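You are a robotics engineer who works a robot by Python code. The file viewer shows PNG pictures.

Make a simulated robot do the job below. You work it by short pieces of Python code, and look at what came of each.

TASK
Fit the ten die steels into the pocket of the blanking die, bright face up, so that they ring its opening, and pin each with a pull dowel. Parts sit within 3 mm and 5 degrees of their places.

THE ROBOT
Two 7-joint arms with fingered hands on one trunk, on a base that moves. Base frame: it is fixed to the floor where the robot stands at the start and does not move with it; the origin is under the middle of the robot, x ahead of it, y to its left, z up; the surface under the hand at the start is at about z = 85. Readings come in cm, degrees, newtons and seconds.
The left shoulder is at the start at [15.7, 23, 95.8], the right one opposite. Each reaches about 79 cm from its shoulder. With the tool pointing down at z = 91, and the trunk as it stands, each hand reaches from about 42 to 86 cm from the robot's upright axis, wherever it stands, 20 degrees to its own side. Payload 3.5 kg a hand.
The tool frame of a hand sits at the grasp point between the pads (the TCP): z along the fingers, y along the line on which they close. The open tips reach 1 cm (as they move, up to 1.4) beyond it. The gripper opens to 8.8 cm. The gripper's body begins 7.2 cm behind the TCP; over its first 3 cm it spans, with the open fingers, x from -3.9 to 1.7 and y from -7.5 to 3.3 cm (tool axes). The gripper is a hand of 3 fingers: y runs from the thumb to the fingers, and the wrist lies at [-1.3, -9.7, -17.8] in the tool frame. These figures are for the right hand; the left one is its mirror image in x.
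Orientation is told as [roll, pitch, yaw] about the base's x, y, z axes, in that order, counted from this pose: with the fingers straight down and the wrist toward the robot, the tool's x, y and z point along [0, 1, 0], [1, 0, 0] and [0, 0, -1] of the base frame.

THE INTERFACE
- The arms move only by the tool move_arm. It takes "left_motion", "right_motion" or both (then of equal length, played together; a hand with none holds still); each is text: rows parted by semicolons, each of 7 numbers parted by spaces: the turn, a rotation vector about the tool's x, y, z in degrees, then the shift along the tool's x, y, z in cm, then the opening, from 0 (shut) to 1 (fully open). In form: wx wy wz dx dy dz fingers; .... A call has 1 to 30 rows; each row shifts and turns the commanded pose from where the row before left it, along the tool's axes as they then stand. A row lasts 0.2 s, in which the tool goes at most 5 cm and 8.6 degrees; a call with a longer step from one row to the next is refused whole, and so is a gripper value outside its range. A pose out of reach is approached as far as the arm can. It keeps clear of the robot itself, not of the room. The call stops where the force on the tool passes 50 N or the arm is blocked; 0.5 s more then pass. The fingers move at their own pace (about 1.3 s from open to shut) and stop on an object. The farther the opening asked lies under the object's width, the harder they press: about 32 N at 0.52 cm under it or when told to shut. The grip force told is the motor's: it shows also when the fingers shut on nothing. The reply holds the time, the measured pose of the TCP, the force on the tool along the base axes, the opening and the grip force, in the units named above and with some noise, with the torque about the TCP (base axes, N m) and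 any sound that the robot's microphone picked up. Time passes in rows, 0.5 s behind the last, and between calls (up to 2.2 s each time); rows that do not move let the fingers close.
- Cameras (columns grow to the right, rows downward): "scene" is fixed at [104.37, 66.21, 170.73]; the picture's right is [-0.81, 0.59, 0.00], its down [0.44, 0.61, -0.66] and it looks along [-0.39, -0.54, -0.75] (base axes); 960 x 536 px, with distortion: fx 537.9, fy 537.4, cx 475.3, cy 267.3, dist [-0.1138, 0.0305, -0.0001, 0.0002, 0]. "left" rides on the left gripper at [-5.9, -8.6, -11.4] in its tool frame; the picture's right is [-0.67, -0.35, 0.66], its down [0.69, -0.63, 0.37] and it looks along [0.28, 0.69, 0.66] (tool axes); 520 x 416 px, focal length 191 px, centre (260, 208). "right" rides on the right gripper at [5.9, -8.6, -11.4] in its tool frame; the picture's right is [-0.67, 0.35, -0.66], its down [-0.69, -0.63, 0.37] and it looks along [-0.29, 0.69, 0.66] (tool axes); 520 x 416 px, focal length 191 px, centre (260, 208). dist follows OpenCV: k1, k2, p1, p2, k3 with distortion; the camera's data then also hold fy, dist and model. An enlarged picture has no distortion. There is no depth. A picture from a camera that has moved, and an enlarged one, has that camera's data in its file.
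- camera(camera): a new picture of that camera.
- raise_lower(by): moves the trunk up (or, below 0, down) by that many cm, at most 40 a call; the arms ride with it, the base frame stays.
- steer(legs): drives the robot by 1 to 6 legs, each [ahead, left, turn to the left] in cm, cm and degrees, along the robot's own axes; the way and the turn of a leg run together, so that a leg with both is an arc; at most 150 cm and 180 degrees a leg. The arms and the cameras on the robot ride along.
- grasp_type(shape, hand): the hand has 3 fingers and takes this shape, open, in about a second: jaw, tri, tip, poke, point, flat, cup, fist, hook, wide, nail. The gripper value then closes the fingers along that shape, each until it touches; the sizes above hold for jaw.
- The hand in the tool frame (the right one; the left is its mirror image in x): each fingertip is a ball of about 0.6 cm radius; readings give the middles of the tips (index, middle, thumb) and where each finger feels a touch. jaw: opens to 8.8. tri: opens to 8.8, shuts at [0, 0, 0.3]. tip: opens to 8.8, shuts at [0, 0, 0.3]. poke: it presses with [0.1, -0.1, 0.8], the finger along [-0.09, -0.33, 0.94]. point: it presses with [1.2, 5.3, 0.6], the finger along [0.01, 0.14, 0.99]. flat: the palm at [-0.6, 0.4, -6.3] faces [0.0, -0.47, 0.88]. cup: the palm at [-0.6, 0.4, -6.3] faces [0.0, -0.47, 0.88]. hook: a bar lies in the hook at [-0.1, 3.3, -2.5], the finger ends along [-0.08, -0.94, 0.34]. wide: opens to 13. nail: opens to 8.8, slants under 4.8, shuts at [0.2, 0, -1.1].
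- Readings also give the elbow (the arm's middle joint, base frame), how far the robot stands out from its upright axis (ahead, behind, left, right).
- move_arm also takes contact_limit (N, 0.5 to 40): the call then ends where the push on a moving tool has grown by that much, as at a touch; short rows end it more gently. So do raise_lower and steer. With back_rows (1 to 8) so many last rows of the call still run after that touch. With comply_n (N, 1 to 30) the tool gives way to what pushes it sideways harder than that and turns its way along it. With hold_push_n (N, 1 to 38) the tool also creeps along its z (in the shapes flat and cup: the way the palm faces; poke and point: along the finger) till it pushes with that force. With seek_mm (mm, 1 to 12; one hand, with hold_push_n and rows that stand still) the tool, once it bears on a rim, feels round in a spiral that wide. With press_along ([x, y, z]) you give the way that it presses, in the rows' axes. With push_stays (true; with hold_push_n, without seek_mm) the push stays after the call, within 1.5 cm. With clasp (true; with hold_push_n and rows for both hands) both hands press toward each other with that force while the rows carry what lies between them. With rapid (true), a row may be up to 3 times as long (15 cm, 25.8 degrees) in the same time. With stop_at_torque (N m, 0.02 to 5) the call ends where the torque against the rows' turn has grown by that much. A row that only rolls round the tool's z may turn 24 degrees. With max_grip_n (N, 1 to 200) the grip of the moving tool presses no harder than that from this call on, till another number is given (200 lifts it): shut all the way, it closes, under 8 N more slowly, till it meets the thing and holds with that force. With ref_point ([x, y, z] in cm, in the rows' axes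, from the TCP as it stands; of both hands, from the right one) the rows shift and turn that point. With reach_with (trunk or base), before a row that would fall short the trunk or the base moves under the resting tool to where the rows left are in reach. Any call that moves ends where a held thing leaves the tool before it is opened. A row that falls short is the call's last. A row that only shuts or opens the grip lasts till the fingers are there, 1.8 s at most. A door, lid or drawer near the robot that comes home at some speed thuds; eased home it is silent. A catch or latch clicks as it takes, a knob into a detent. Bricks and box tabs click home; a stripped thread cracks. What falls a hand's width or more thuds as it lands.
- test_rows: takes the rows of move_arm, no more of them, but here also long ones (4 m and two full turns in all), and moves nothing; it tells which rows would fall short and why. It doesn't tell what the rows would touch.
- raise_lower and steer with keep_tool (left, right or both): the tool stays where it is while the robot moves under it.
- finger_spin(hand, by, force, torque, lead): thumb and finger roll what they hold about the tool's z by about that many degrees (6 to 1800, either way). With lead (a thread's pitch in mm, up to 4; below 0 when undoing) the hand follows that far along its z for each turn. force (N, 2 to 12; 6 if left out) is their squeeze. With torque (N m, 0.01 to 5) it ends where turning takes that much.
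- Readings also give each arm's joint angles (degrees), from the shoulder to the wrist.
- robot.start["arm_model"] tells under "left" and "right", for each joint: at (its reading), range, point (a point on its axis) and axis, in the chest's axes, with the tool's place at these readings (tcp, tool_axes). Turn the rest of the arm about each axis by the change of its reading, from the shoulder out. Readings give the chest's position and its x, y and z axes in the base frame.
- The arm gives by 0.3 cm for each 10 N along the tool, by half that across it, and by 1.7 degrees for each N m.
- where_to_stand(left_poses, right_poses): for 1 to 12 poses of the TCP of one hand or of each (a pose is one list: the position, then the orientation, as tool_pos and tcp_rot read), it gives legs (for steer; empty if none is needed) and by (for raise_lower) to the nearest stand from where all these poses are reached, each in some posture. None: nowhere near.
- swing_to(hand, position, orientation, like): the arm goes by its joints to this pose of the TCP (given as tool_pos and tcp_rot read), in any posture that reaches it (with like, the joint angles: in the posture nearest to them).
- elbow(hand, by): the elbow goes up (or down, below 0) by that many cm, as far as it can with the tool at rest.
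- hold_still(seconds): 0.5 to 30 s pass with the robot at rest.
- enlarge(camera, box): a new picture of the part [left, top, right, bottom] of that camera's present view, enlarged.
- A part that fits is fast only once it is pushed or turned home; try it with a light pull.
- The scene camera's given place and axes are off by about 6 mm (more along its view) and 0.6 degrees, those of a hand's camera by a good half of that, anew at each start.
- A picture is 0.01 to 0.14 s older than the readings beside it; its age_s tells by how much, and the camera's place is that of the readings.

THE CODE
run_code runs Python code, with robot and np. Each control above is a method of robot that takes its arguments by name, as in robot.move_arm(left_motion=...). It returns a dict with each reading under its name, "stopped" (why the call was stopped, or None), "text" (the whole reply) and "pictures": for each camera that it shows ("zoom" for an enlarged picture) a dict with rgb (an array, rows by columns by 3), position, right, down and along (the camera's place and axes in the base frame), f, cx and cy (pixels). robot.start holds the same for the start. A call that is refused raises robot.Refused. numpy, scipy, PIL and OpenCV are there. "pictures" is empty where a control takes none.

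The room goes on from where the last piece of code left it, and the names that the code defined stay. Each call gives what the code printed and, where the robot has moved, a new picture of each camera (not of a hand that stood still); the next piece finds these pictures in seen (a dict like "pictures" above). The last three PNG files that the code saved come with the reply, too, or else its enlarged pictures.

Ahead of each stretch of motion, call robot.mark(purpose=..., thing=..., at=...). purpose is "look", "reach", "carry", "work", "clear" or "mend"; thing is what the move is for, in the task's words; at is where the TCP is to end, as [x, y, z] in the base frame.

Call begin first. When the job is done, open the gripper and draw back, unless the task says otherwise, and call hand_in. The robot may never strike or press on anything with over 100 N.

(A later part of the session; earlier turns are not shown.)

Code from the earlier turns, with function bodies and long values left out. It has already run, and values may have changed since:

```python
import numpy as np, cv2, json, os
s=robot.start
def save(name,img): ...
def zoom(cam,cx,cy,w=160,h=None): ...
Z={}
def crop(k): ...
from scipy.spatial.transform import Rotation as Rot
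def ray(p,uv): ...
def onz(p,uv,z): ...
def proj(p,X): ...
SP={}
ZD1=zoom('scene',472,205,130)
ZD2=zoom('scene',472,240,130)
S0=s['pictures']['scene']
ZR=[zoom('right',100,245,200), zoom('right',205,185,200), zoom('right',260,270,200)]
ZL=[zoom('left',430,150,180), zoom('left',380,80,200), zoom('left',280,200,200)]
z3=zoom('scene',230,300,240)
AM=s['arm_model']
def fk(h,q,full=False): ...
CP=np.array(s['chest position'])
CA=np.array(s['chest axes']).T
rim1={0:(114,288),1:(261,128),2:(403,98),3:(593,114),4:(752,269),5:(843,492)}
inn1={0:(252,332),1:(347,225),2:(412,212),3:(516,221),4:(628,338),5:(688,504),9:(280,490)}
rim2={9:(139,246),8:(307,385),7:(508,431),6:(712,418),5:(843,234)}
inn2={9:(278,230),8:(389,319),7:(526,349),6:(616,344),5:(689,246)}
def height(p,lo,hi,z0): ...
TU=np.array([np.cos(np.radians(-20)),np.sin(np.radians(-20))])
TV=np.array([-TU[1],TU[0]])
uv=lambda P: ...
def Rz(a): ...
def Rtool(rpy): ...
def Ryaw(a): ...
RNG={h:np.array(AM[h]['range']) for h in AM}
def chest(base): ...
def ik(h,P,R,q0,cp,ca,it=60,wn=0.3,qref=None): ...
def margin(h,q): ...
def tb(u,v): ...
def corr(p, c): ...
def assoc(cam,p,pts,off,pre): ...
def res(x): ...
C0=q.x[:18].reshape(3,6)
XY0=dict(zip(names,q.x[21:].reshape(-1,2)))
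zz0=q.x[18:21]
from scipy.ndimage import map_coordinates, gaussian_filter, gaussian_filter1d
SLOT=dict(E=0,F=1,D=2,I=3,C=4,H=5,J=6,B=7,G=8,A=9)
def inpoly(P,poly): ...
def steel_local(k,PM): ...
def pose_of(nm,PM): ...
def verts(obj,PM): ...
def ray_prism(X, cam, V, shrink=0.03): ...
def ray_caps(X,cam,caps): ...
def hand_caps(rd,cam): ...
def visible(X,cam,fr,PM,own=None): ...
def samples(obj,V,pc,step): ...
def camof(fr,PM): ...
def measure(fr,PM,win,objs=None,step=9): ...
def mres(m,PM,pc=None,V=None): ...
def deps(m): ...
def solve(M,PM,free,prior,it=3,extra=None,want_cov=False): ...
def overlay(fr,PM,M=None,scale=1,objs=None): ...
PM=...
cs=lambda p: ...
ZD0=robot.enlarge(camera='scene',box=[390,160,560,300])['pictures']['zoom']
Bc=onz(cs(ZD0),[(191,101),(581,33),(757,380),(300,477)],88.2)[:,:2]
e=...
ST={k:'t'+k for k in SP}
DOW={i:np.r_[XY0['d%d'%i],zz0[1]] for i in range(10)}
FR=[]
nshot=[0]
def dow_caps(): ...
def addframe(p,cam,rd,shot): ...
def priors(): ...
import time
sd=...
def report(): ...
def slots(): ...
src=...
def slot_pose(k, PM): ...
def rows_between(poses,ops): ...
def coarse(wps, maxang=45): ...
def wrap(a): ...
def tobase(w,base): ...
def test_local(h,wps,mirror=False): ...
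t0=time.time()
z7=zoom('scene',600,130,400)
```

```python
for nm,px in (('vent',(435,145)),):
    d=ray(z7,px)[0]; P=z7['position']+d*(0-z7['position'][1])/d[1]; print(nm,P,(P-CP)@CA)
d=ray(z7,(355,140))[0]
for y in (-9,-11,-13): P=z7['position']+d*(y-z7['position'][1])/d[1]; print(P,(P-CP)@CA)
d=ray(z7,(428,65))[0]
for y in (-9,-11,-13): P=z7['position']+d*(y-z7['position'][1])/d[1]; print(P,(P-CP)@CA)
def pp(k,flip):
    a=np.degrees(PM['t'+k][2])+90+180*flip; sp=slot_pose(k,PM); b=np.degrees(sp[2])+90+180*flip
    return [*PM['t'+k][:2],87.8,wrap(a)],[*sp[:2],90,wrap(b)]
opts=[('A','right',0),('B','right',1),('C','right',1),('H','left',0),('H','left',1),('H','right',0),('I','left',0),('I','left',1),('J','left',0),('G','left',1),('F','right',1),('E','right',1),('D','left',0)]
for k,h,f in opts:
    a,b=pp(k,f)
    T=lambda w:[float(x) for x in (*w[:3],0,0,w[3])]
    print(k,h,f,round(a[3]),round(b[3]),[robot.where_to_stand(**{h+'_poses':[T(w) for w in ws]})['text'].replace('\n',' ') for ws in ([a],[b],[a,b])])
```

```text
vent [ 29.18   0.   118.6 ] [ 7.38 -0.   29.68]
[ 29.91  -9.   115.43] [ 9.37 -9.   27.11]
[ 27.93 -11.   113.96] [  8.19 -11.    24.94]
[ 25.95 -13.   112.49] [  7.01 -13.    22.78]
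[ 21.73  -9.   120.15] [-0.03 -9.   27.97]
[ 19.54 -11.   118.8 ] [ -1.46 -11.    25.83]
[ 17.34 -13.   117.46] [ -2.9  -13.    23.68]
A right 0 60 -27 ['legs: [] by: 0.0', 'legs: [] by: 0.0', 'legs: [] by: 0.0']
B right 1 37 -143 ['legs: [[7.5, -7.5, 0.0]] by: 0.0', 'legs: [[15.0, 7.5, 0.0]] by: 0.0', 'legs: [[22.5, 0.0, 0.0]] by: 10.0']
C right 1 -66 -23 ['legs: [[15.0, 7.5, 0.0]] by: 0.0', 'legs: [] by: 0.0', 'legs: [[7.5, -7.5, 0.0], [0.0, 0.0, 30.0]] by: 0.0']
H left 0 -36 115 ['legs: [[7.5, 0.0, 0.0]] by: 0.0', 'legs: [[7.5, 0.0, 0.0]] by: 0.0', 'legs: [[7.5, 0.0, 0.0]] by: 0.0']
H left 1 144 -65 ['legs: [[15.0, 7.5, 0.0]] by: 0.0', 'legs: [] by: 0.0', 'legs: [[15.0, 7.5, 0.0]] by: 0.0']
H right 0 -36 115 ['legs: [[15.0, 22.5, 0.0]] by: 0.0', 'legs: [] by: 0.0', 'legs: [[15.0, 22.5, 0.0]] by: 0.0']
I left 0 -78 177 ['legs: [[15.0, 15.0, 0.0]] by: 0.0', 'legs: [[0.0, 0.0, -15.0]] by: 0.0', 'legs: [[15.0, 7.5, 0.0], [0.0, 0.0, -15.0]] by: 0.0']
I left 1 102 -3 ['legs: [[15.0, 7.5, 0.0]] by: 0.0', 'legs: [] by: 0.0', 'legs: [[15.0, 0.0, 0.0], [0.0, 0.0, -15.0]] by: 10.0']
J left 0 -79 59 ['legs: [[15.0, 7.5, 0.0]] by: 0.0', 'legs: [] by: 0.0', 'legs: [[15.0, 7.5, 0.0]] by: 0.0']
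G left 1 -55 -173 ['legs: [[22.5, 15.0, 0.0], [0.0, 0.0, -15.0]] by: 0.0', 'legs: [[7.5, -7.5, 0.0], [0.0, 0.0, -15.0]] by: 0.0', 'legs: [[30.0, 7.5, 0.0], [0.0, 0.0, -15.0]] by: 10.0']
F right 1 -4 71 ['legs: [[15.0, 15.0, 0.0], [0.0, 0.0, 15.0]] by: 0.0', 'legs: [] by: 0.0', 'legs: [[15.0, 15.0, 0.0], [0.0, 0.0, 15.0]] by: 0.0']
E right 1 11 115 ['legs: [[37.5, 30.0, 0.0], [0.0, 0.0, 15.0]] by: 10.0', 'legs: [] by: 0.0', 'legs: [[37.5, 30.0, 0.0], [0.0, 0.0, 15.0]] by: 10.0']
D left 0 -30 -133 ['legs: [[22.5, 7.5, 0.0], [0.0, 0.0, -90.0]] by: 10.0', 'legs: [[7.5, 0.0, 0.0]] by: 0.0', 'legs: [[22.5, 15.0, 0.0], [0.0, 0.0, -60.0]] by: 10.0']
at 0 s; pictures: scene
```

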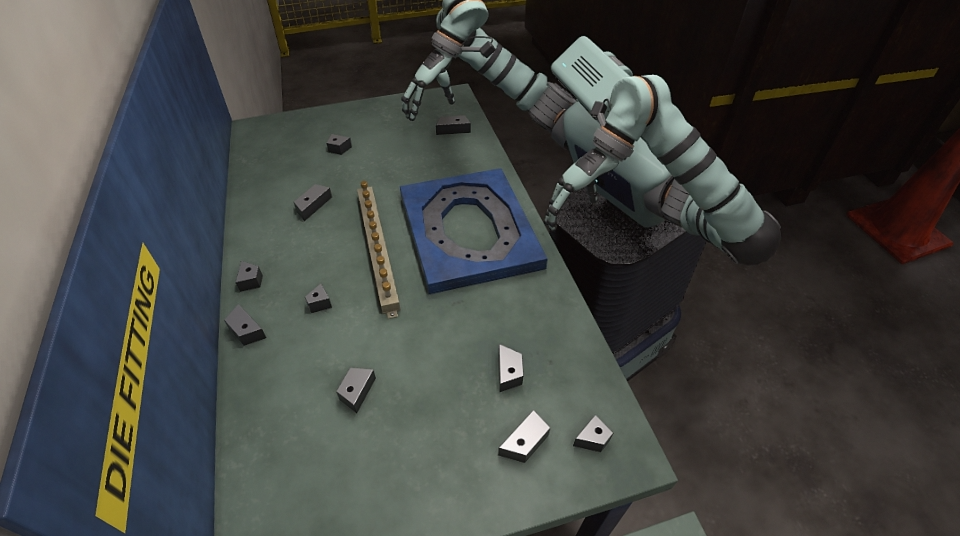

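```python
src=r'''
def rotm(a,th):
    K=np.array([[0,-a[2],a[1]],[a[2],0,-a[0]],[-a[1],a[0],0]])
    return np.eye(3)+np.sin(th)[...,None,None]*K+(1-np.cos(th))[...,None,None]*(K@K)
AX={h:np.array(AM[h]['axis'])/np.linalg.norm(AM[h]['axis'],axis=1)[:,None] for h in AM}
PT={h:np.array(AM[h]['point']) for h in AM}; AT={h:np.array(AM[h]['at']) for h in AM}
RT0={h:Rot.from_matrix(np.array(AM[h]['tool_axes']).T).as_matrix() for h in AM}
WT={h:RT0[h].T@(PT[h][5]-np.array(AM[h]['tcp'])) for h in AM}
def fk4(h,q):
    N=len(q); R=np.broadcast_to(np.eye(3),(N,3,3)); t=np.zeros((N,3)); pts=[];axs=[]
    for i in range(4):
        a,p=AX[h][i],PT[h][i]; pts.append(R@p+t); axs.append(R@a)
        Ri=rotm(a,np.radians(q[:,i]-AT[h][i])); t=np.einsum('nij,nj->ni',R,p-Ri@p)+t; R=R@Ri
    return R@PT[h][5]+t,R,np.stack(pts,1),np.stack(axs,1)
Q3S=np.arange(-145,50,6.)
def arm_sols(h,W):
    N=len(W); n=len(Q3S); q=np.zeros((N,n,4)); q[...,2]=Q3S; q[...,0]=55-0.7*Q3S; q[...,1]=40; q[...,3]=70
    q=q.reshape(-1,4); Wt=np.repeat(W,n,0)
    for it in range(25):
        w,R,pts,axs=fk4(h,q); J=np.cross(axs,w[:,None]-pts)[:,[0,1,3]].transpose(0,2,1); e=Wt-w
        dq=np.einsum('nji,nj->ni',J,np.linalg.solve(J@J.transpose(0,2,1)+2*np.eye(3),e[...,None])[...,0])
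        dq*=np.minimum(1,0.5/(np.abs(dq).max(1)+1e-9))[:,None]
        q[:,[0,1,3]]+=np.degrees(dq); q=np.clip(q,RNG[h][:4,0],RNG[h][:4,1])
    w,R,pts,axs=fk4(h,q); ok=np.linalg.norm(Wt-w,axis=1)<0.15
    return q.reshape(N,n,4),R.reshape(N,n,3,3),pts.reshape(N,n,4,3),ok.reshape(N,n)
def ang_about(a,u,v):
    up=u-(u@a)[...,None]*a; vp=v-(v@a)[...,None]*a
    return np.arctan2(np.cross(up,vp)@a,(up*vp).sum(-1))
def wrist_sols(h,R4,Rt):
    M=np.swapaxes(R4,-1,-2)@Rt@RT0[h].T; a,b,c=AX[h][4:7]; v=M@c; ab=a@b; cr=np.cross(a,b)
    al=(ab*(b@c)-v@a)/(ab*ab-1); be=(ab*(v@a)-b@c)/(ab*ab-1); g2=(1-al*al-be*be-2*al*be*ab)/(cr@cr); ok=g2>0; out=[]
    for sg in (1,-1):
        z=al[...,None]*a+be[...,None]*b+sg*np.sqrt(np.maximum(g2,0))[...,None]*cr
        t6=ang_about(b,np.broadcast_to(c,z.shape),z); t5=ang_about(a,z,v)
        M7=np.swapaxes(rotm(a,t5)@rotm(b,t6),-1,-2)@M; t7=ang_about(c,np.broadcast_to(b,z.shape),M7@b)
        out.append(wrap(np.degrees(np.stack([t5,t6,t7],-1))+AT[h][4:7]))
    return np.stack(out,-2),ok
def boxd(P,lo,hi): return np.linalg.norm(np.maximum(np.maximum(np.array(lo)-P,P-np.array(hi)),0),axis=-1)
def bodyd(P): return np.minimum(boxd(P,(-9.5,-13,-17),(9.5,13,13)),boxd(P,(-3,-11,19),(9,11,29)))
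def postures(h,P,R,cp,ca):
    # P (N,3), R (N,3,3) in the base frame; gives q (N,n,2,7), joint margin, body clearance, elbow
    Pc=(P-cp)@ca; Rc=ca.T@R; W=Pc+Rc@WT[h]
    q4,R4,pts,ok=arm_sols(h,W); qw,okw=wrist_sols(h,R4,Rc[:,None])
    q=np.concatenate([np.repeat(q4[:,:,None],2,2),qw],-1)
    mg=np.minimum(q-RNG[h][:,0],RNG[h][:,1]-q); mg[...,3]=np.minimum(q[...,3]-18,144-q[...,3]); mg=mg.min(-1); mg[~(ok&okw)]=-99
    E=pts[:,:,3]; S_=pts[:,:,1]; Wn=W[:,None]; m=-1 if h=='left' else 1
    cl=np.minimum.reduce([bodyd(E+(Wn-E)*t)-6 for t in (0,.33,.66)]+[bodyd(S_+(E-S_)*t)-6 for t in (.4,.7)])
    cl=np.minimum(cl,np.minimum.reduce([bodyd(W)-8.5,bodyd(Pc+Rc@np.array([m*5.9,-8.6,-11.4]))-3.5,bodyd(Pc+Rc@np.array([0,0,-4]))-6.5])[:,None])
    return q,mg,cl,E@ca.T+cp
'''
open('lib3.py','w').write(src); exec(src)
for h in AM:
    P=np.array([s[h+'_tool_pos']]); q,mg,cl,E=postures(h,P,Ryaw(0)[None],CP,CA)
    i=np.argmin(np.abs(Q3S-s[h+'_joint angles'][2])); print(q[0,i],mg[0,i],cl[0,i],s[h+'_joint angles'])
# maps for the right hand, in the robot's frame
xs=np.arange(10,96,2.5); ys=np.arange(-85,60,2.5); yaws=np.arange(-180,180,10)
def make_map(cp,ca,z):
    out=np.zeros((len(xs),len(ys),len(yaws),2))
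    G=np.stack(np.meshgrid(xs,ys,indexing='ij'),-1).reshape(-1,2); P=np.c_[G,np.full(len(G),z)]
    for j,y in enumerate(yaws):
        R=Ryaw(y); near=np.linalg.norm(P+R@WT['right']-(cp+ca@PT['right'][1]),axis=1)<60
        q,mg,cl,E=postures('right',P[near],np.broadcast_to(R,(near.sum(),3,3)),cp,ca)
        sc=np.minimum(mg,np.minimum(cl*5,(E[...,2]-99)*5)[...,None]); o=np.full((len(P),2),-99.); o[near]=sc.max(1)
        out[:,:,j]=o.reshape(len(xs),len(ys),2)
    return out
t0=time.time(); MAP0=make_map(CP,CA,90); print(time.time()-t0)
def showmap(Mp,pts):
    for x,y in pts:
        for b in (0,1): print('%3d %4d'%(x,y),b,' '.join('%2d'%v if v>0 else ' .' for v in Mp[np.argmin(abs(xs-x)),np.argmin(abs(ys-y)),:,b]))
print('          ',' '.join('%2d'%abs(y//10) for y in yaws))
showmap(MAP0,[(40,0),(50,0),(60,0),(35,-20),(45,-20),(55,-20),(65,-20),(75,-20),(80,-20),(40,-45),(55,-45),(45,15)])
```

```text
[[ 142.25   78.96  -61.    100.24  144.59 -133.45  103.55]
 [ 142.25   78.96  -61.    100.24 -134.01  133.44 -175.05]] [19.41 -3.05] 11.126276807201382 [143.1, 79.1, -60.9, 100.4, 145.9, -134.7, 104.8]
[[ 149.77   75.81  -73.     95.93  139.79 -123.93   96.91]
 [ 149.77   75.81  -73.     95.93 -126.62  123.93 -169.51]] [20.23  2.49] 11.333544816831644 [152.3, 76.3, -75.3, 96.3, -125.0, 123.2, -168.8]
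56.84908413887024
           18 17 16 15 14 13 12 11 10  9  8  7  6  5  4  3  2  1  0  1  2  3  4  5  6  7  8  9 10 11 12 13 14 15 16 17
 40    0 0  7  7  8  8  9  8  5  4  1  .  .  .  .  .  .  .  .  .  .  .  .  .  .  .  4 11 13 16 20 18 13  7  2  4  6  7
 40    0 1 30 27 26 22 18 16 13 11 11 10  7  0  .  .  .  .  .  .  .  .  .  .  .  .  4  9  2 15 20 24 27 31 35 38 36 33
 50    0 0 13 12 12 11  9  6  7  0  .  .  .  2  6  9  6 11 17 22 22 23 22 22 23 24 27 30 32 25 17 12  7  8 10 13 14 14
 50    0 1 24 19 15 11  9  6  7  7  7  9 10 14 15 18 21 24 23 22 22 23 22 22 23 19  3  7 19 32 38 38 38 37 36 33 30 27
 60    0 0  .  .  .  .  .  .  .  .  .  .  .  6  6 11 16 22 29 32 35 36 35 36 37 38 37 30 23 18 10 12 14 17 15 14  .  .
 60    0 1  .  .  .  .  .  .  .  .  .  3  7 11 14 16 19 22 26 29 31 35 32 26 14  2 13 24 36 37 36 34 30 26 22 15  .  .
 35  -20 0  4  9 12 13 11 10  7  5  0  .  .  .  .  .  .  .  .  .  .  .  .  .  .  .  .  .  0  2  .  .  .  .  .  .  .  0
 35  -20 1 17 17 17 15 14 12 10  8  0  .  .  .  .  .  .  .  .  .  .  .  .  .  .  .  .  .  2  5  9 10 11 12 14 15 16 17
 45  -20 0  9  9  7  5  5  4  1  .  .  1  5  9  7  6  4  1  0  0  0  1  2  4  7  9 12 15 12  6  1  .  .  .  .  0  1  5
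 45  -20 1 28 26 22 21 19 18 17 16 15 18 17 13 10  7  4  2  0  0  0  1  2  4  .  0 12 15 18 22 25 28 31 34 36 38 38 33
 55  -20 0 12 10  8  5  0  .  .  .  1  6  9 10  8 13 22 21 19 18 18 19 20 22 25 28 26 19 12  7  2  2  3  7  8  9 11 12
 55  -20 1 21 20 19 18 17 18 17 20 18 21 22 23 23 25 23 21 19 18 18 19 19  6  . 12 27 34 35 36 37 37 38 38 38 34 29 24
 65  -20 0  .  .  .  .  .  4  .  .  3  8 13 16 21 28 36 37 37 37 38 38 36 35 35 28 21 15  9  5  8 14 16 16  1  .  .  .
 65  -20 1  .  .  .  .  .  8 14 20 24 25 27 26 28 28 28 30 32 35 29 21  8  0 13 27 37 36 36 37 36 33 25 16  1  .  .  .
 75  -20 0  .  .  .  .  .  .  .  .  .  .  1 21 30 34 37 37 37 37 37 36 36 32 25 19 14  5  .  .  .  .  .  .  .  .  .  .
 75  -20 1  .  .  .  .  .  .  .  .  .  .  1 21 29 33 34 35 33 28 17  3  4 18 32 32 22  5  .  .  .  .  .  .  .  .  .  .
 80  -20 0  .  .  .  .  .  .  .  .  .  .  .  .  .  . 16 24 28 30 30 28 24 16  .  .  .  .  .  .  .  .  .  .  .  .  .  .
 80  -20 1  .  .  .  .  .  .  .  .  .  .  .  .  .  . 16 24 23 14  2  2 16 16  .  .  .  .  .  .  .  .  .  .  .  .  .  .
 40  -45 0  .  .  .  .  .  .  .  .  6  7 10  8  6  5  5  5  3  1  0  1  2  4  6  4  .  .  4  .  1  3  5  9 11  .  .  .
 40  -45 1  .  .  .  .  .  .  .  3 16 13 10  8  6  5  5  5  3  .  0  1  2  4  6  9 12 15 18 21 24 26 27 21 11  .  .  .
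 55  -45 0  1  1  .  .  .  3  9  9  4  9 16 28 30 27 24 31 30 29 28 29 27 22 16  7  3  .  .  0  5  9 14  8  2  .  .  .
 55  -45 1  1  2  7  8 12 14 18 17 16 16 16 16 19 21 24 27 19  8  . 13 25 30 30 24 26 28 30 32 32 26 17  8  2  .  .  .
 45   15 0  .  .  .  .  .  .  .  .  .  .  .  .  .  .  .  .  0  2  2  1  4  8 13 19 24 24 25 25 24 21 15  9  5  1  0  .
 45   15 1  .  .  .  .  .  .  .  .  .  .  .  .  .  .  .  .  .  2  2  1  4  8 13 19 20  9  5 16 23 22 20 18 14 12  8  4
at 0 s; pictures: none, as the robot has not moved
```

```python
from scipy.interpolate import RegularGridInterpolator as RGI
def mk_interp(Mp):
    Mp=np.maximum(Mp,-10); M2=np.concatenate([Mp,Mp[:,:,:1]],2)
    return RGI((xs,ys,np.r_[yaws,180]),M2,bounds_error=False,fill_value=-10)
MI=mk_interp(MAP0)
us=np.arange(-8,22,2.); vs=np.arange(-20,56,3.); hs=np.arange(-70,71,10.)
STD=np.stack(np.meshgrid(us,vs,hs,indexing='ij'),-1).reshape(-1,3)
def ext(ph):  # reach of the chest and of the bellows toward the bench
    c,s_=np.cos(np.radians(ph)),np.abs(np.sin(np.radians(ph)))
    return np.maximum(16.5*c+13*s_,-8*c+13*s_), 18*c+11*s_+6
def score(h,w,STD):
    B=STD[:,:1]*TU+STD[:,1:2]*TV; hd=np.radians(STD[:,2]-20); d=np.array(w[:2])-B
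    x=d[:,0]*np.cos(hd)+d[:,1]*np.sin(hd); y=-d[:,0]*np.sin(hd)+d[:,1]*np.cos(hd); a=wrap(w[3]-np.degrees(hd))
    if h=='left': y=-y; a=-a
    return MI(np.c_[x,y,a])
ec,eb=ext(STD[:,2]); under=STD[:,0]+eb-36; okst=STD[:,0]+ec<33.5
SC={}
for k in SLOT:
  for h in ('left','right'):
    for f in (0,1):
        a,b=pp(k,f); SC[k,h,f]=(score(h,a,STD),score(h,b,STD))
        sa,sb=[x.max(1) for x in SC[k,h,f]]
        both=np.minimum(sa,sb)*okst; line=''
        for lim in (-1,3,9):
            m=both*(under<=lim); i=m.argmax(); line+=' | %2.0f %s'%(m[i],STD[i].astype(int)) if m[i]>3 else ' | -'
        g=(sa>15)&okst
        print(k,h,f,'pick %4.0f place %4.0f'%(a[3]+20,b[3]+20),line,' || pick min under',(under[g].min().round(1),STD[g][under[g].argmin()]) if g.any() else None)
```

```text
E left 0 pick -149 place  -45  | - | - | -  || pick min under None
E left 1 pick   31 place  135  | 23 [ 12  34 -70] | 28 [ 14  37 -70] | 28 [ 14  37 -70]  || pick min under (np.float64(-1.5), array([ 12.,  31., -70.]))
E right 0 pick -149 place  -45  | - | - | -  || pick min under None
E right 1 pick   31 place  135  | - | - | -  || pick min under (np.float64(-1.5), array([12., 19., 70.]))
F left 0 pick  196 place  -89  | - | - | -  || pick min under None
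F left 1 pick   16 place   91  | 20 [  8  19 -40] | 22 [ 12  16 -40] | 22 [ 12  16 -40]  || pick min under (np.float64(-17.5), array([ -4.,  31., -70.]))
F right 0 pick  196 place  -89  | - | - | -  || pick min under None
F right 1 pick   16 place   91  | 29 [10 34  0] | 29 [10 34  0] | 29 [10 34  0]  || pick min under (np.float64(-17.5), array([-4.,  7., 70.]))
D left 0 pick  -10 place -113  | 17 [ 12  43 -70] | 22 [ 14  46 -70] | 22 [ 14  46 -70]  || pick min under (np.float64(-3.5), array([ 10.,  19., -70.]))
D left 1 pick  170 place   67  | - | - | -  || pick min under None
D right 0 pick  -10 place -113  |  6 [ 12 -14  70] |  8 [ 14 -17  70] |  8 [ 14 -17  70]  || pick min under (np.float64(-3.5), array([10., -5., 70.]))
D right 1 pick  170 place   67  | - | - | -  || pick min under None
I left 0 pick  -58 place  197  | 29 [  0  13 -10] | 29 [  0  13 -10] | 29 [  0  13 -10]  || pick min under (np.float64(-20.0), array([-8., 16.,  0.]))
I left 1 pick  122 place   17  | 21 [-4 10  0] | 21 [-4 10  0] | 21 [-4 10  0]  || pick min under (np.float64(-20.0), array([-8., 13.,  0.]))
I right 0 pick  -58 place  197  | 12 [-4 49 20] | 12 [-4 49 20] | 12 [-4 49 20]  || pick min under (np.float64(-21.5), array([-8., 19., 70.]))
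I right 1 pick  122 place   17  | 16 [-2 55  0] | 16 [-2 55  0] | 16 [-2 55  0]  || pick min under (np.float64(-21.5), array([-8., 16., 70.]))
C left 0 pick  134 place  177  | - | - | -  || pick min under (np.float64(-1.5), array([ 12., -20., -70.]))
C left 1 pick  -46 place   -3  | - |  6 [ 14  49 -70] |  6 [ 14  49 -70]  || pick min under (np.float64(-15.5), array([ -2.,   4., -70.]))
C right 0 pick  134 place  177  | 19 [ 12 -20  70] | 25 [ 12 -14  50] | 25 [ 12 -14  50]  || pick min under (np.float64(-1.5), array([ 12., -20.,  70.]))
C right 1 pick  -46 place   -3  | 26 [  4 -20  50] | 26 [  4 -20  50] | 26 [  4 -20  50]  || pick min under (np.float64(-17.5), array([-4., -8., 70.]))
H left 0 pick  -16 place  135  | 23 [ 4 13  0] | 24 [12  4 10] | 24 [12  4 10]  || pick min under (np.float64(-20.0), array([-8., -8.,  0.]))
H left 1 pick  164 place  -45  | 31 [  4  52 -30] | 31 [  4  52 -30] | 31 [  4  52 -30]  || pick min under (np.float64(-17.1), array([ -8.,  55., -40.]))
H right 0 pick  -16 place  135  | 33 [-8 46 10] | 33 [-8 46 10] | 33 [-8 46 10]  || pick min under (np.float64(-21.5), array([-8., -2., 70.]))
H right 1 pick  164 place  -45  | 18 [-8 55 10] | 18 [-8 55 10] | 18 [-8 55 10]  || pick min under (np.float64(-21.5), array([-8., 10., 70.]))
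J left 0 pick  -59 place   79  | 24 [-8 10  0] | 24 [-8 10  0] | 24 [-8 10  0]  || pick min under (np.float64(-20.0), array([-8., 10.,  0.]))
J left 1 pick  121 place -101  | 31 [ 6 -8 20] | 32 [ 10 -11  20] | 32 [ 10 -11  20]  || pick min under (np.float64(-20.0), array([-8., -2.,  0.]))
J right 0 pick  -59 place   79  | 21 [-8 55 20] | 21 [-8 55 20] | 21 [-8 55 20]  || pick min under (np.float64(-21.5), array([-8., 19., 70.]))
J right 1 pick  121 place -101  | 22 [-6 55  0] | 22 [-6 55  0] | 22 [-6 55  0]  || pick min under (np.float64(-21.5), array([-8.,  7., 70.]))
B left 0 pick -123 place   57  | - |  5 [ 12 -20 -10] |  5 [ 12 -20 -10]  || pick min under (np.float64(-11.5), array([  2., -17., -70.]))
B left 1 pick   57 place -123  | 18 [  4 -20 -20] | 18 [  4 -20 -20] | 18 [  4 -20 -20]  || pick min under (np.float64(-21.5), array([ -8., -20., -70.]))
B right 0 pick -123 place   57  | 20 [  2 -11  60] | 20 [  2 -11  60] | 20 [  2 -11  60]  || pick min under (np.float64(-11.5), array([  2., -20.,  70.]))
B right 1 pick   57 place -123  | 21 [ 6  7 30] | 25 [12 16 20] | 25 [12 16 20]  || pick min under (np.float64(-17.5), array([ -6., -20.,  60.]))
G left 0 pick  145 place   27  |  7 [ 12  49 -70] |  7 [ 12  49 -70] |  7 [ 12  49 -70]  || pick min under (np.float64(-1.5), array([ 10.,  25., -60.]))
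G left 1 pick  -35 place -153  | 34 [  8  34 -20] | 35 [14 10  0] | 35 [16  7  0]  || pick min under (np.float64(-19.5), array([ -6.,  52., -70.]))
G right 0 pick  145 place   27  | - | - | -  || pick min under (np.float64(-3.5), array([10., 22., 70.]))
G right 1 pick  -35 place -153  | 19 [ 8 16 50] | 23 [10 13 50] | 23 [10 13 50]  || pick min under (np.float64(-21.5), array([-8., 37., 70.]))
A left 0 pick   80 place   -7  | 19 [ -8 -20 -20] | 19 [ -8 -20 -20] | 19 [ -8 -20 -20]  || pick min under (np.float64(-18.0), array([ -8.,  -5., -50.]))
A left 1 pick -100 place  173  | 31 [  6  25 -50] | 31 [  6  25 -50] | 31 [  6  25 -50]  || pick min under (np.float64(-21.5), array([ -8.,   1., -70.]))
A right 0 pick   80 place   -7  | 34 [  6  28 -20] | 34 [  6  28 -20] | 34 [  6  28 -20]  || pick min under (np.float64(-20.0), array([ -8., -20.,   0.]))
A right 1 pick -100 place  173  | 22 [ 4 22  0] | 25 [ 12  34 -10] | 25 [ 12  34 -10]  || pick min under (np.float64(-20.0), array([ -8., -20.,   0.]))
at 0 s; pictures: none, as the robot has not moved
```

```python
cs=lambda p:corr(p,PM['c_scene'])
print('wall',uv(onz(cs(z3),[(474,0),(459,270),(445,537)],PM['zt'][0])))
print('edge',uv(onz(cs(S0),[(468,85),(570,280),(677,482)],PM['zt'][0])))
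print('container/cone',uv(onz(cs(S0),[(700,200),(790,192),(870,172),(530,42),(850,213),(903,262),(953,242)],0)))
for k in 'DE': print(k,uv(verts('t'+k,PM)[:4]))
def table(st,thr=8):
    st=np.array([st],float); out=[]
    for k in SLOT:
        for h in ('left','right'):
            for f in (0,1):
                a,b=pp(k,f); sa=score(h,a,st)[0]; sb=score(h,b,st)[0]
                if sa.max()>thr: out.append('%s%s%d(%d,%d>%d,%d)%s'%(k,h[0],f,*sa,*sb,'*' if sb.max()>thr else ''))
    ec,eb=ext(st[:,2]); print(st[0],'chest %.1f under %.1f'%(st[0,0]+ec[0],st[0,0]+eb[0]-36),' '.join(out))
for st in [(0,0,20),(2,13,0),(4,15,-10),(6,15,0),(8,15,0),(10,15,0),(12,15,0),(10,15,10),(12,7,-30),(12,15,-40),(12,22,-50),(12,30,-60)]: table(st)
```

```text
wall [[108.33  -3.76]
 [108.3   18.42]
 [108.25  35.83]]
edge [[ 35.75 -51.84]
 [ 36.21  32.35]
 [ 35.71  77.49]]
container/cone [[ -85.45  -63.45]
 [-136.08  -56.86]
 [-194.33  -59.76]
 [ -62.26 -247.71]
 [-156.92  -34.96]
 [-158.     -0.04]
 [-195.29   -3.46]]
D [[104.13  16.93]
 [103.05  10.97]
 [ 99.36  13.53]
 [ 99.93  16.72]]
E [[103.46  22.99]
 [ 98.9   30.47]
 [103.27  31.14]
 [106.22  26.32]]
[ 0.  0. 20.] chest 20.0 under -9.3 Hl0(28,27>1,12)* Jl1(20,26>11,36)* Br1(7,18>-10,-10)
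[ 2. 13.  0.] chest 18.5 under -10.0 Il0(1,27>10,24)* Il1(6,17>-4,-4) Hl0(28,2>6,21)* Hl1(1,8>9,8)* Jl0(4,21>3,19)* Ar0(-3,26>36,30)*
[  4.  15. -10.] chest 22.5 under -6.4 Fl1(18,15>-4,-4) Il0(6,21>6,34)* Hl0(10,3>8,24)* Jl1(6,10>10,23)* Gl1(17,23>11,36)* Ar0(-7,27>28,26)* Ar1(9,14>-7,-7)
[ 6. 15.  0.] chest 22.5 under -6.0 Il0(5,29>8,22)* Il1(8,10>-10,-10) Hl0(19,2>8,24)* Hl1(1,11>0,0) Jl0(0,13>0,19)* Jl1(6,18>13,28)* Gl1(13,15>15,31)* Ar0(1,19>29,28)* Ar1(3,12>17,25)*
[ 8. 15.  0.] chest 24.5 under -4.0 Fl1(17,15>-10,-10) Il0(5,27>8,22)* Cr1(17,17>-10,-10) Hl0(16,3>9,25)* Hl1(1,10>-5,-5) Jl0(0,9>0,18)* Jl1(7,16>13,24)* Gl1(20,29>14,33)* Ar0(1,15>25,25)* Ar1(5,12>16,29)*
[10. 15.  0.] chest 26.5 under -2.0 Fl1(26,24>-10,-10) Il0(2,24>6,22)* Cr1(31,31>-10,-10) Hl0(12,3>9,26)* Hl1(2,8>-9,-9) Jl1(5,14>14,19)* Br1(2,11>-2,-2) Gl1(22,32>12,35)* Ar0(0,11>21,21)* Ar1(4,8>14,31)*
[12. 15.  0.] chest 28.5 under 0.0 Fl1(31,29>-10,-10) Il0(1,21>5,22)* Cr1(36,34>-10,-10) Hl0(9,2>10,25)* Jl1(5,12>14,15)* Br0(1,11>19,18)* Br1(7,25>0,0) Gl1(24,32>10,37)* Ar0(-3,8>15,15)*
[10. 15. 10.] chest 28.5 under -0.4 Fr1(15,6>8,12)* Il0(2,27>0,9)* Il1(8,17>-10,-10) Cr1(36,33>-10,-10) Hl0(18,0>7,15)* Hl1(3,16>-6,-6) Jl0(-1,22>-1,12)* Br0(4,18>16,16)* Br1(5,24>8,14)* Gl1(17,19>10,19)*
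[ 12.   7. -30.] chest 32.8 under 3.1 El1(9,7>9,27)* Fl1(26,25>7,21)* Dl0(25,2>-1,-1) Cl1(36,3>-10,-10) Gl1(12,20>0,24)* Al1(27,3>5,29)* Ar0(2,33>-8,-8) Ar1(7,21>-10,-10)
[ 12.  15. -40.] chest 33.0 under 2.9 El1(24,21>9,28)* Fl1(28,28>6,22)* Dl0(31,0>0,0) Cl1(36,2>-9,-9) Gl0(1,11>-9,-9) Al1(28,5>0,29)* Ar0(7,37>-6,-6) Ar1(9,24>-9,-9)
[ 12.  22. -50.] chest 32.6 under 2.0 El1(25,24>8,29)* Fl1(21,21>6,22)* Dl0(30,2>2,0) Cl1(35,3>-10,-10) Gl0(-7,8>-10,-10) Al1(32,5>-1,29)* Ar0(15,32>-7,-7) Ar1(16,25>-9,-9)
[ 12.  30. -60.] chest 31.5 under 0.5 El1(24,24>8,29)* Fl1(16,16>6,20)* Dl0(27,4>7,0) Cl1(34,3>-10,-10) Gl0(-6,12>-10,-10) Al1(35,7>-3,28)* Ar1(17,14>-10,-10)
at 0 s; pictures: none, as the robot has not moved
```

```python
MAP1=make_map(CP+[0,0,10],CA,90)
print('          ',' '.join('%2d'%abs(y//10) for y in yaws))
showmap(MAP1,[(40,0),(50,0),(60,0),(35,-20),(45,-20),(55,-20),(65,-20),(75,-20),(80,-20),(40,-45),(55,-45),(45,15)])
MI=mk_interp(MAP1)
for st in [(0,0,20),(2,13,0),(4,15,-10),(6,15,0),(8,15,0),(10,15,0),(12,15,0),(10,15,10),(12,7,-30),(12,15,-40),(12,22,-50),(12,30,-60)]: table(st)
MI=mk_interp(MAP0)
```

```text
18 17 16 15 14 13 12 11 10  9  8  7  6  5  4  3  2  1  0  1  2  3  4  5  6  7  8  9 10 11 12 13 14 15 16 17
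 40    0 0  8  5  1  0  .  .  .  .  .  .  4  8 11  6  2  .  .  .  .  .  0  1  0  1  3  5  8 11 15 19 23 22 17 12  7  8
 40    0 1 36 34 31 27 25 21 19 18 16 15 15 15 12  6  2  .  .  .  .  .  0  0  0  1  3  5  8 11 15 19 23 26 30 34 37 39
 50    0 0  8  5  4  2  .  .  .  .  .  1  8 14 18 18 13  9 14 21 20 18 17 17 18 20 22 25 28 32 33 27 21 15 10  9 10 11
 50    0 1 31 27 24 20 18 15 14 13 13 14 16 17 19 20 22 22 25 23 20 18 17 17 18 19 22  7 18 32 37 41 46 44 42 39 37 34
 60    0 0  .  .  .  .  .  0  .  .  .  5 13 13 10  9 15 21 28 38 40 38 38 38 40 42 45 47 39 31 25 21 16 14 14 15 14  8
 60    0 1  .  .  .  .  .  0  3  6  9 10 13 15 16 19 21 24 26 27 30 33 35 38 31 13 14 26 36 45 43 41 38 35 31 26 17  8
 35  -20 0  .  .  2  .  .  1  5  3  0  .  .  .  .  .  .  .  .  .  .  .  .  .  .  .  .  .  .  .  2  4  6  4  1  .  .  .
 35  -20 1 12 12 12 10  9  7  5  3  0  .  .  .  .  .  .  .  .  .  .  .  .  .  .  .  .  .  .  .  2  4  6  8 10 11 12 12
 45  -20 0  .  0  .  .  .  .  4  9 14 15 12  8  4  0  .  .  .  .  .  .  .  .  1  4  7 11 14 18 18 12  7  2  .  .  .  .
 45  -20 1 35 35 34 33 31 28 25 22 19 15 12  8  5  1  .  .  .  .  .  .  .  .  1  .  7 11 14 18 21 24 27 29 32 33 34 35
 55  -20 0  1  .  .  .  .  .  2  8 14 18 19 15  8 12 18 16 14 13 13 14 16 18 21 24 28 32 27 21 16 11  5  2  2  2  2  2
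 55  -20 1 36 32 32 32 32 32 32 31 33 33 32 29 25 22 18 16 14 13 13 14 16 17  6  8 24 32 36 40 45 49 53 56 53 49 44 38
 65  -20 0  .  .  7  7  .  .  0  8 15 11  9 14 20 26 34 40 38 37 36 37 39 42 45 44 36 29 24 18 14 11 10 14 15 12  5  .
 65  -20 1  .  .  7 14 20 23 26 31 32 34 33 32 32 32 32 32 32 33 36 36 25  5  8 26 40 54 54 54 47 41 34 27 20 12  5  .
 75  -20 0  .  .  .  .  .  .  .  .  .  . 18 29 35 42 44 47 50 51 53 53 53 49 41 34 28 20  .  .  .  .  .  .  .  .  .  .
 75  -20 1  .  .  .  .  .  .  .  .  .  . 18 29 33 36 38 38 39 38 31 17  1 14 29 40 31 20  .  .  .  .  .  .  .  .  .  .
 80  -20 0  .  .  .  .  .  .  .  .  .  .  .  .  . 16 26 32 36 38 38 36 33 27 17  .  .  .  .  .  .  .  .  .  .  .  .  .
 80  -20 1  .  .  .  .  .  .  .  .  .  .  .  .  . 16 26 32 36 28 16  2 11 26 17  .  .  .  .  .  .  .  .  .  .  .  .  .
 40  -45 0  .  .  .  2  6 10 15 13  9  7  4  2  0  .  .  0  1  0  0  1  2  4  6  9 10  9  5  5  4  2  0  .  .  .  .  .
 40  -45 1 19 17 15 14 14 13 18 15 11  7  4  2  0  .  .  0  1  0  .  1  2  4  6  9 12 15 18 22 25 27 30 32 34 28 25 21
 55  -45 0  .  .  .  3 10 16 16 12  5  8 17 27 30 29 29 28 28 29 30 30 31 29 27 23 17 12  8  2  0  2  3  4  4  2  1  .
 55  -45 1 20 20 22 25 26 28 26 26 25 22 20 20 20 20 26 28 28 25  6  7 23 33 35 44 45 46 48 51 48 44 37 31 26 22 20 20
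 45   15 0  .  .  .  .  .  .  .  .  .  .  .  .  .  .  .  3  .  4 12 17 20 23 25 26 28 29 30 30 29 28 27 24 17 14 10  5
 45   15 1  7  3  .  .  .  .  .  .  .  .  .  .  .  .  .  0  3  6  8 11 13 17 21 24 26 22  6 11 20 28 27 25 22 19 15 11
[ 0.  0. 20.] chest 20.0 under -9.3 Hl0(43,24>-6,19)* Jl1(19,31>15,45)* Br1(23,31>-10,-10)
[ 2. 13.  0.] chest 18.5 under -10.0 Il0(14,45>7,30)* Il1(11,25>7,11)* Hl0(25,4>-4,31)* Hl1(-6,25>3,3) Jl0(10,22>17,29)* Jl1(10,21>25,32)* Ar0(7,26>35,30)* Ar1(14,13>14,22)*
[  4.  15. -10.] chest 22.5 under -6.4 Fl1(29,28>-9,5) Il0(14,22>10,39)* Il1(11,21>9,9)* Hl0(10,6>-3,29)* Hl1(-3,22>-10,-10) Jl1(11,14>19,19)* Gl1(32,32>5,51)* Ar0(7,43>33,25)* Ar1(15,19>-2,0)
[ 6. 15.  0.] chest 22.5 under -6.0 Il0(13,34>9,28)* Il1(16,23>-4,-4) Cr1(12,12>-6,-6) Hl0(14,7>-3,31)* Hl1(-4,27>-8,-8) Jl0(8,14>15,26)* Jl1(15,24>23,23)* Gl1(27,26>10,38)* Ar0(6,19>24,24)* Ar1(8,10>10,34)*
[ 8. 15.  0.] chest 24.5 under -4.0 Fl1(27,27>-9,-8) Il0(12,29>10,28)* Il1(17,21>-9,-9) Cr1(29,28>-10,-10) Hl0(10,4>-4,31)* Hl1(-3,28>-10,-10) Jl0(6,11>14,24)* Jl1(14,20>19,19)* Br1(8,9>-3,4) Gl1(35,33>8,40)* Ar0(6,15>20,20)*
[10. 15.  0.] chest 26.5 under -2.0 Fl1(35,31>-9,-8) Il0(11,25>11,28)* Il1(18,18>-10,-10) Cr1(39,36>-10,-10) Hl1(-2,28>-9,-9) Jl1(13,16>14,14)* Br0(2,9>22,21)* Br1(18,24>-4,6) Gl1(38,34>8,42)* Ar0(4,12>16,16)*
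[12. 15.  0.] chest 28.5 under 0.0 Fl1(38,34>-9,-9) Il0(12,21>13,28)* Il1(18,16>-10,-10) Cr1(45,37>-10,-10) Hl1(-2,28>-10,-10) Jl1(11,12>10,10)* Br0(8,25>18,18)* Br1(21,36>-5,8)* Gl1(39,32>8,43)* Ar0(2,8>13,13)*
[10. 15. 10.] chest 28.5 under -0.4 Fr1(27,19>6,6) Il0(15,46>9,15)* Il1(17,27>-10,-10) Cr1(47,33>-10,-10) Hl0(13,7>-3,21)* Hl1(-5,31>-6,-6) Jl0(11,22>11,16)* Jl1(18,14>25,25)* Br0(7,28>11,11)* Br1(19,35>-3,21)* Gl1(29,28>7,27)*
[ 12.   7. -30.] chest 32.8 under 3.1 El1(21,21>-2,25)* Fl1(41,32>0,17)* Dl0(35,4>-9,-9) Il0(22,22>-10,-10) Cl1(54,8>-10,-10) Gl0(9,20>-10,-10) Gl1(18,22>-1,19)* Al1(32,19>-4,25)* Ar0(18,29>-1,-2) Ar1(19,20>-10,-10)
[ 12.  15. -40.] chest 33.0 under 2.9 El1(35,34>-1,28)* Fl1(29,29>-3,23)* Dl0(43,10>-9,-9) Cl1(55,11>-9,-9) Gl0(7,24>-9,-9) Gl1(10,10>2,14)* Al1(34,17>-6,25)* Ar0(12,51>0,0) Ar1(14,30>-9,-9)
[ 12.  22. -50.] chest 32.6 under 2.0 El1(39,37>-1,31)* Fl0(9,13>-9,-9) Fl1(22,22>-4,27)* Dl0(44,15>-9,-9) Cl1(57,14>-10,-10) Gl0(4,27>-10,-10) Al1(39,15>-5,26)* Ar0(11,40>0,-1) Ar1(15,27>-9,-9)
[ 12.  30. -60.] chest 31.5 under 0.5 El1(39,39>-3,37)* Fl0(5,11>-3,-3) Fl1(17,17>-3,33)* Dl0(43,17>-1,-2) Cl1(55,13>-10,-10) Gl0(4,20>-10,-10) Al1(42,8>-5,30)* Ar1(23,18>-10,-10)
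at 0 s; pictures: none, as the robot has not moved
```

```python
robot.mark(purpose='reach',thing='die steel',at=[float(PM['tA'][0]),float(PM['tA'][1]),87.0])
r=robot.raise_lower(by=10,keep_tool='both'); print(r['text']); LAST=r
```

```text
time: 2.2
left_tool_pos: [52.15, 21.24, 110.49]
left_tcp_rot: [0.0, 0.2, 0.1]
left_ft_force: [0.1, -0.6, 0.4]
left_wrist_torque: [-0.01, 0.02, 0.0]
left_opening: 8.76
left_grip_force: 0.1
left_shape: jaw
left_fingertips: [[-0.52, 4.92, 0.2], [0.95, 4.98, 0.29], [0.0, -5.02, 0.15]]
left_joint angles: [110.2, 79.3, -57.8, 112.1, 121.1, -110.5, 94.9]
left_elbow: [27.96, 45.79, 118.17]
right_tool_pos: [54.12, -19.2, 110.61]
right_tcp_rot: [0.0, 0.3, -0.1]
right_ft_force: [0.5, -0.2, 0.6]
right_wrist_torque: [0.03, -0.01, 0.01]
right_opening: 8.77
right_grip_force: 0.1
right_shape: jaw
right_fingertips: [[0.52, 4.88, 0.2], [-0.92, 4.94, 0.34], [0.02, -4.96, 0.06]]
right_joint angles: [123.1, 76.7, -75.1, 107.5, -123.3, 100.4, -151.1]
right_elbow: [28.8, -43.54, 121.28]
trunk travel left (down, up): [-15.0, 30.5]
robot x, y, heading: [0.04, 0.08, -0.1]
stands out: [60.6, 23.4, 52.1, 50.2]
chest position: [4.81, -0.09, 106.66]
chest axes: [[0.9693, 0.0, -0.2457], [0.0, 1.0, -0.0001], [0.2457, 0.0001, 0.9693]]
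at 2 s; pictures: scene
```

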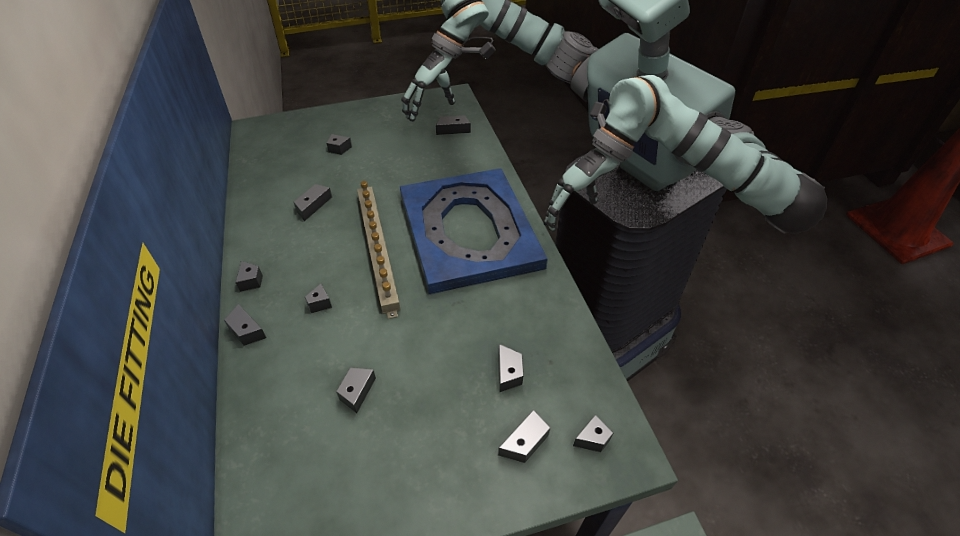

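```python
CP0,CA0=CP.copy(),CA.copy()
CP=np.array(r['chest position'])*[1,0,1]; CA=np.array(r['chest axes']).T
z4=zoom('scene',630,210,260)
save('a.png',(255*(z4['rgb']/255.)**0.5).astype(np.uint8))
MAP1=make_map(CP,CA,90)
print('          ',' '.join('%2d'%abs(y//10) for y in yaws))
showmap(MAP1,[(30,0),(40,0),(50,0),(60,0),(35,-20),(45,-20),(55,-20),(65,-20),(75,-20),(40,-45),(55,-45),(45,15)])
MI=mk_interp(MAP1)
for st in [(0,0,20),(8,15,0),(10,15,0),(12,15,0),(14,15,0),(16,15,0),(14,15,10),(16,7,-30),(16,15,-40),(16,22,-50),(16,30,-60),(14,35,-70)]: table(st)
```

```text
18 17 16 15 14 13 12 11 10  9  8  7  6  5  4  3  2  1  0  1  2  3  4  5  6  7  8  9 10 11 12 13 14 15 16 17
 30    0 0  4  3  1  .  .  .  .  .  .  2  5  8  1  .  .  .  .  .  .  .  .  .  .  .  .  .  0  3  6 10 14 17 21 19 14  9
 30    0 1 33 35 35 33 30 27 25 22 18 17 16  8  1  .  .  .  .  .  .  .  .  .  .  .  .  .  0  3  6 10 14 17 21 24 27 30
 40    0 0  8  6  3  0  .  .  .  .  .  4 10 15 19 21 17 14  7 12 13 11 10  9 10 11 13 15 18 22 26 30 28 23 17 11  8  9
 40    0 1 38 35 32 29 27 23 22 21 20 20 20 20 21 22 23 22 18 15 13 11 10  9 10 11 12 15 14 22 26 30 34 38 42 45 43 41
 50    0 0 12 11  9  6  4  1  .  .  0  7 14 18 15 10  9 15 22 30 30 28 28 28 29 31 34 37 41 39 33 27 21 17 12 14 14 14
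 50    0 1 27 24 20 17 16 15 15 16 17 17 20 20 21 23 25 26 27 29 29 28 28 28 29 31 12 20 31 43 50 48 46 44 41 38 35 31
 60    0 0  .  .  .  .  .  .  .  .  .  9  6  7 11 16 22 29 36 39 42 44 45 46 47 47 47 45 36 30 26 23 19  .  .  .  .  .
 60    0 1  .  .  .  .  .  .  .  .  .  8 12 16 19 21 24 27 27 30 33 35 38 36 20  9 21 34 44 43 40 31 19  .  .  .  .  .
 35  -20 0  .  .  .  .  1  5  9 13 10  7  3  0  .  .  .  .  .  .  .  .  .  .  .  .  .  1  5  8 11 14 13  8  4  1  .  .
 35  -20 1 24 24 23 22 20 18 16 13 10  7  3  0  .  .  .  .  .  .  .  .  .  .  .  .  .  1  5  8 11 14 16 19 20 22 23 24
 45  -20 0  .  .  .  .  .  1  7 12 19 22 22 18 15  7  8  6  4  3  3  4  5  8 11 14 17 21 25 26 20 15 10  5  0  .  .  .
 45  -20 1 44 42 38 38 38 38 38 34 31 27 23 19 15 12  9  6  4  3  3  4  5  8 10  3 15 21 25 29 33 36 39 42 45 47 48 48
 55  -20 0  7  3  1  .  .  .  4 11 18 18 13  9 13 18 25 28 26 25 25 26 27 30 33 37 41 36 28 23 18 14  8  8  8  8  8  8
 55  -20 1 31 29 28 28 30 32 32 34 38 37 35 32 32 32 30 28 26 25 25 26 27 22  3 15 32 45 50 55 60 60 55 51 46 43 38 33
 65  -20 0  .  .  .  .  .  .  .  9  6 12 16 21 27 34 42 52 52 51 51 52 54 57 50 43 36 29 25 22 17  .  .  .  .  .  .  .
 65  -20 1  .  .  .  .  .  .  . 15 27 34 35 35 34 34 34 34 36 38 40 32 16  5 20 35 50 47 39 29 18  .  .  .  .  .  .  .
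 75  -20 0  .  .  .  .  .  .  .  .  .  .  .  .  . 14 24 31 35 37 37 35 31 25 15  .  .  .  .  .  .  .  .  .  .  .  .  .
 75  -20 1  .  .  .  .  .  .  .  .  .  .  .  .  . 14 24 31 35 30 17  3 13 25 15  .  .  .  .  .  .  .  .  .  .  .  .  .
 40  -45 0  .  2  7 12 17 22 23 18 12  5  8 12 10  8  8  8 10 11 14 16 17 19 20 20 14  7  1  3  .  .  .  .  .  .  .  .
 40  -45 1 30 29 28 28 29 28 26 21 19 14 13 12 10  8  8  8 10 11 14 10 17 19 21 24 27 30 33 47 49 48 45 44 40 37 33 32
 55  -45 0  2  .  .  4 12 17 14  8  9 15 23 32 41 39 38 38 39 41 44 47 46 39 31 26 21 17 14 10 11 14 11  2  .  .  .  8
 55  -45 1 14 20 24 26 31 32 32 32 30 28 27 26 26 26 29 32 37 25  8  8 21 40 52 53 54 47 40 33 26 19 11  2  .  .  .  8
 45   15 0  .  .  .  .  .  .  .  .  .  .  .  .  .  2  7  2  8 15 20 23 26 27 30 32 33 34 34 33 32 31 28 25 20 16 11  5
 45   15 1  .  .  .  .  .  .  .  .  .  .  .  .  .  0  3  5  8 11 14 17 19 22 26 28 26 14  9 20 32 31 28 25 21 17 12  6
[ 0.  0. 20.] chest 20.0 under -9.3 Hl0(42,33>-3,20)* Jl1(16,17>18,40)* Ar0(12,15>39,33)* Ar1(12,12>-7,-7)
[ 8. 15.  0.] chest 24.5 under -4.0 Il0(18,49>10,31)* Il1(15,30>5,14)* Hl0(22,8>-2,33)* Hl1(-5,31>3,2) Jl0(9,24>19,31)* Jl1(16,18>30,31)* Ar0(6,30>31,30)* Ar1(13,14>14,31)*
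[10. 15.  0.] chest 26.5 under -2.0 Il0(17,48>11,31)* Il1(16,28>6,10)* Hl0(17,8>-3,34)* Hl1(-3,32>-2,-3) Jl0(11,21>19,30)* Jl1(11,24>26,26)* Gl1(17,17>11,41)* Ar0(8,26>27,27)* Ar1(9,11>11,35)*
[12. 15.  0.] chest 28.5 under 0.0 Fl1(13,13>-8,-5) Il0(17,44>13,32)* Il1(17,27>2,2) Cr1(20,20>-3,-2) Hl0(13,8>-4,34)* Hl1(-2,32>-8,-8) Jl0(10,18>18,27)* Jl1(11,23>22,22)* Gl1(31,29>9,43)* Ar0(8,22>23,23)* Ar1(5,8>9,38)*
[14. 15.  0.] chest 30.5 under 2.0 Fl1(31,29>-9,-4) Il0(15,33>14,32)* Il1(18,26>-5,-5) Cr1(33,32>-8,-8) Hl0(9,7>-4,32)* Hl1(0,33>-10,-10) Jl0(9,15>18,24)* Jl1(13,19>17,17)* Br1(15,16>-6,10)* Gl1(39,34>8,44)* Ar0(8,19>19,19)*
[16. 15.  0.] chest 32.5 under 4.0 Fl1(40,36>-9,-4) Il0(12,28>16,32)* Il1(19,24>-10,-10) Cr1(43,37>-10,-10) Hl1(0,33>-10,-10) Jl0(8,11>17,21)* Jl1(13,15>13,13)* Br0(7,17>20,20)* Br1(24,30>-6,12)* Gl1(42,35>8,45)* Ar0(7,15>15,15)*
[14. 15. 10.] chest 32.5 under 3.6 Fr1(18,16>7,7) Il0(20,52>12,20)* Il1(17,31>-10,-10) Cr1(47,35>-9,-9) Hl0(16,10>-5,25)* Hl1(-4,34>0,0) Jl0(9,29>16,22)* Jl1(18,22>27,27)* Br0(8,25>14,14)* Br1(23,33>-2,24)* Gl1(16,16>10,30)*
[ 16.   7. -30.] chest 36.8 under 7.1 El1(20,20>-2,31)* Fl1(43,31>2,24)* Dl0(31,5>-7,-7) Cl1(59,10>-9,-9) Gl0(10,23>-9,-9) Gl1(21,29>2,21)* Al1(32,16>-3,28)* Ar0(19,33>6,3) Ar1(21,21>-10,-10)
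[ 16.  15. -40.] chest 37.0 under 6.9 El1(35,35>-5,35)* Fl1(39,27>-1,30)* Dl0(41,16>-7,-7) Cl1(59,15>-10,-10) Gl0(7,27>-10,-10) Gl1(12,14>6,17)* Al1(33,13>-2,28)* Ar0(13,55>9,7)* Ar1(11,33>-10,-10)
[ 16.  22. -50.] chest 36.6 under 6.0 El1(42,39>-4,38)* Fl0(10,22>-4,-4) Fl1(33,29>-4,36)* Dl0(45,23>0,0) Cl1(60,19>-9,-9) Gl0(5,31>-9,-9) Al1(36,10>-1,29)* Ar0(14,32>9,8)* Ar1(20,32>-9,-9)
[ 16.  30. -60.] chest 35.5 under 4.5 El1(43,39>-5,44)* Fl0(8,27>4,4) Fl1(28,27>-6,39)* Dl0(45,27>6,4) Cl1(55,19>-10,-10) Gl0(2,24>-9,-9) Al1(38,8>0,33)* Ar1(30,25>-10,-10)
[ 14.  35. -70.] chest 31.9 under 0.5 El1(33,33>-4,46)* Fl1(21,21>-6,37)* Dl0(35,20>10,7)* Cl1(48,12>-10,-10) Gl0(1,22>-10,-10) Al1(43,8>-1,38)*
at 2 s; pictures: a.png
```

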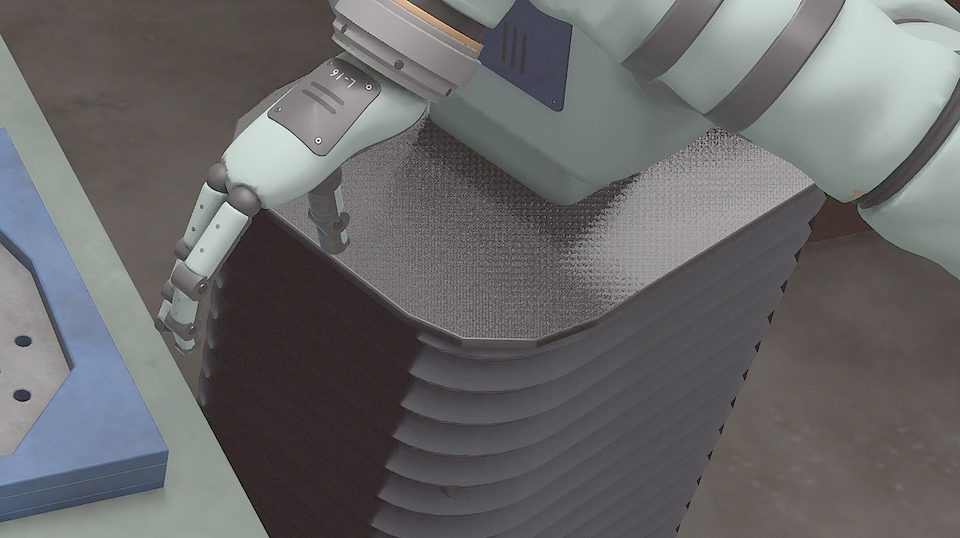

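```python
for z in (72,74,76,78,80):
    print(z,onz(cs(z4),[(270,208),(408,315),(463,340),(537,340),(597,320),(815,185),(238,118),(275,90)],z)[:,:2].round(1).tolist())
```

```text
72 [[12.0, -13.2], [12.1, 2.2], [10.7, 6.5], [6.2, 9.8], [0.9, 10.9], [-26.0, 10.5], [6.2, -23.4], [0.9, -24.4]]
74 [[13.9, -11.5], [14.0, 3.5], [12.6, 7.7], [8.2, 10.9], [3.0, 12.0], [-23.4, 11.6], [8.2, -21.6], [3.0, -22.6]]
76 [[15.8, -9.9], [15.8, 4.8], [14.5, 9.0], [10.2, 12.0], [5.1, 13.2], [-20.7, 12.8], [10.1, -19.8], [5.1, -20.8]]
78 [[17.6, -8.3], [17.7, 6.1], [16.4, 10.2], [12.2, 13.2], [7.2, 14.3], [-18.1, 13.9], [12.1, -17.9], [7.2, -18.9]]
80 [[19.5, -6.7], [19.6, 7.4], [18.3, 11.4], [14.2, 14.3], [9.3, 15.4], [-15.4, 15.0], [14.1, -16.1], [9.3, -17.1]]
at 2 s; pictures: none, as the robot has not moved
```

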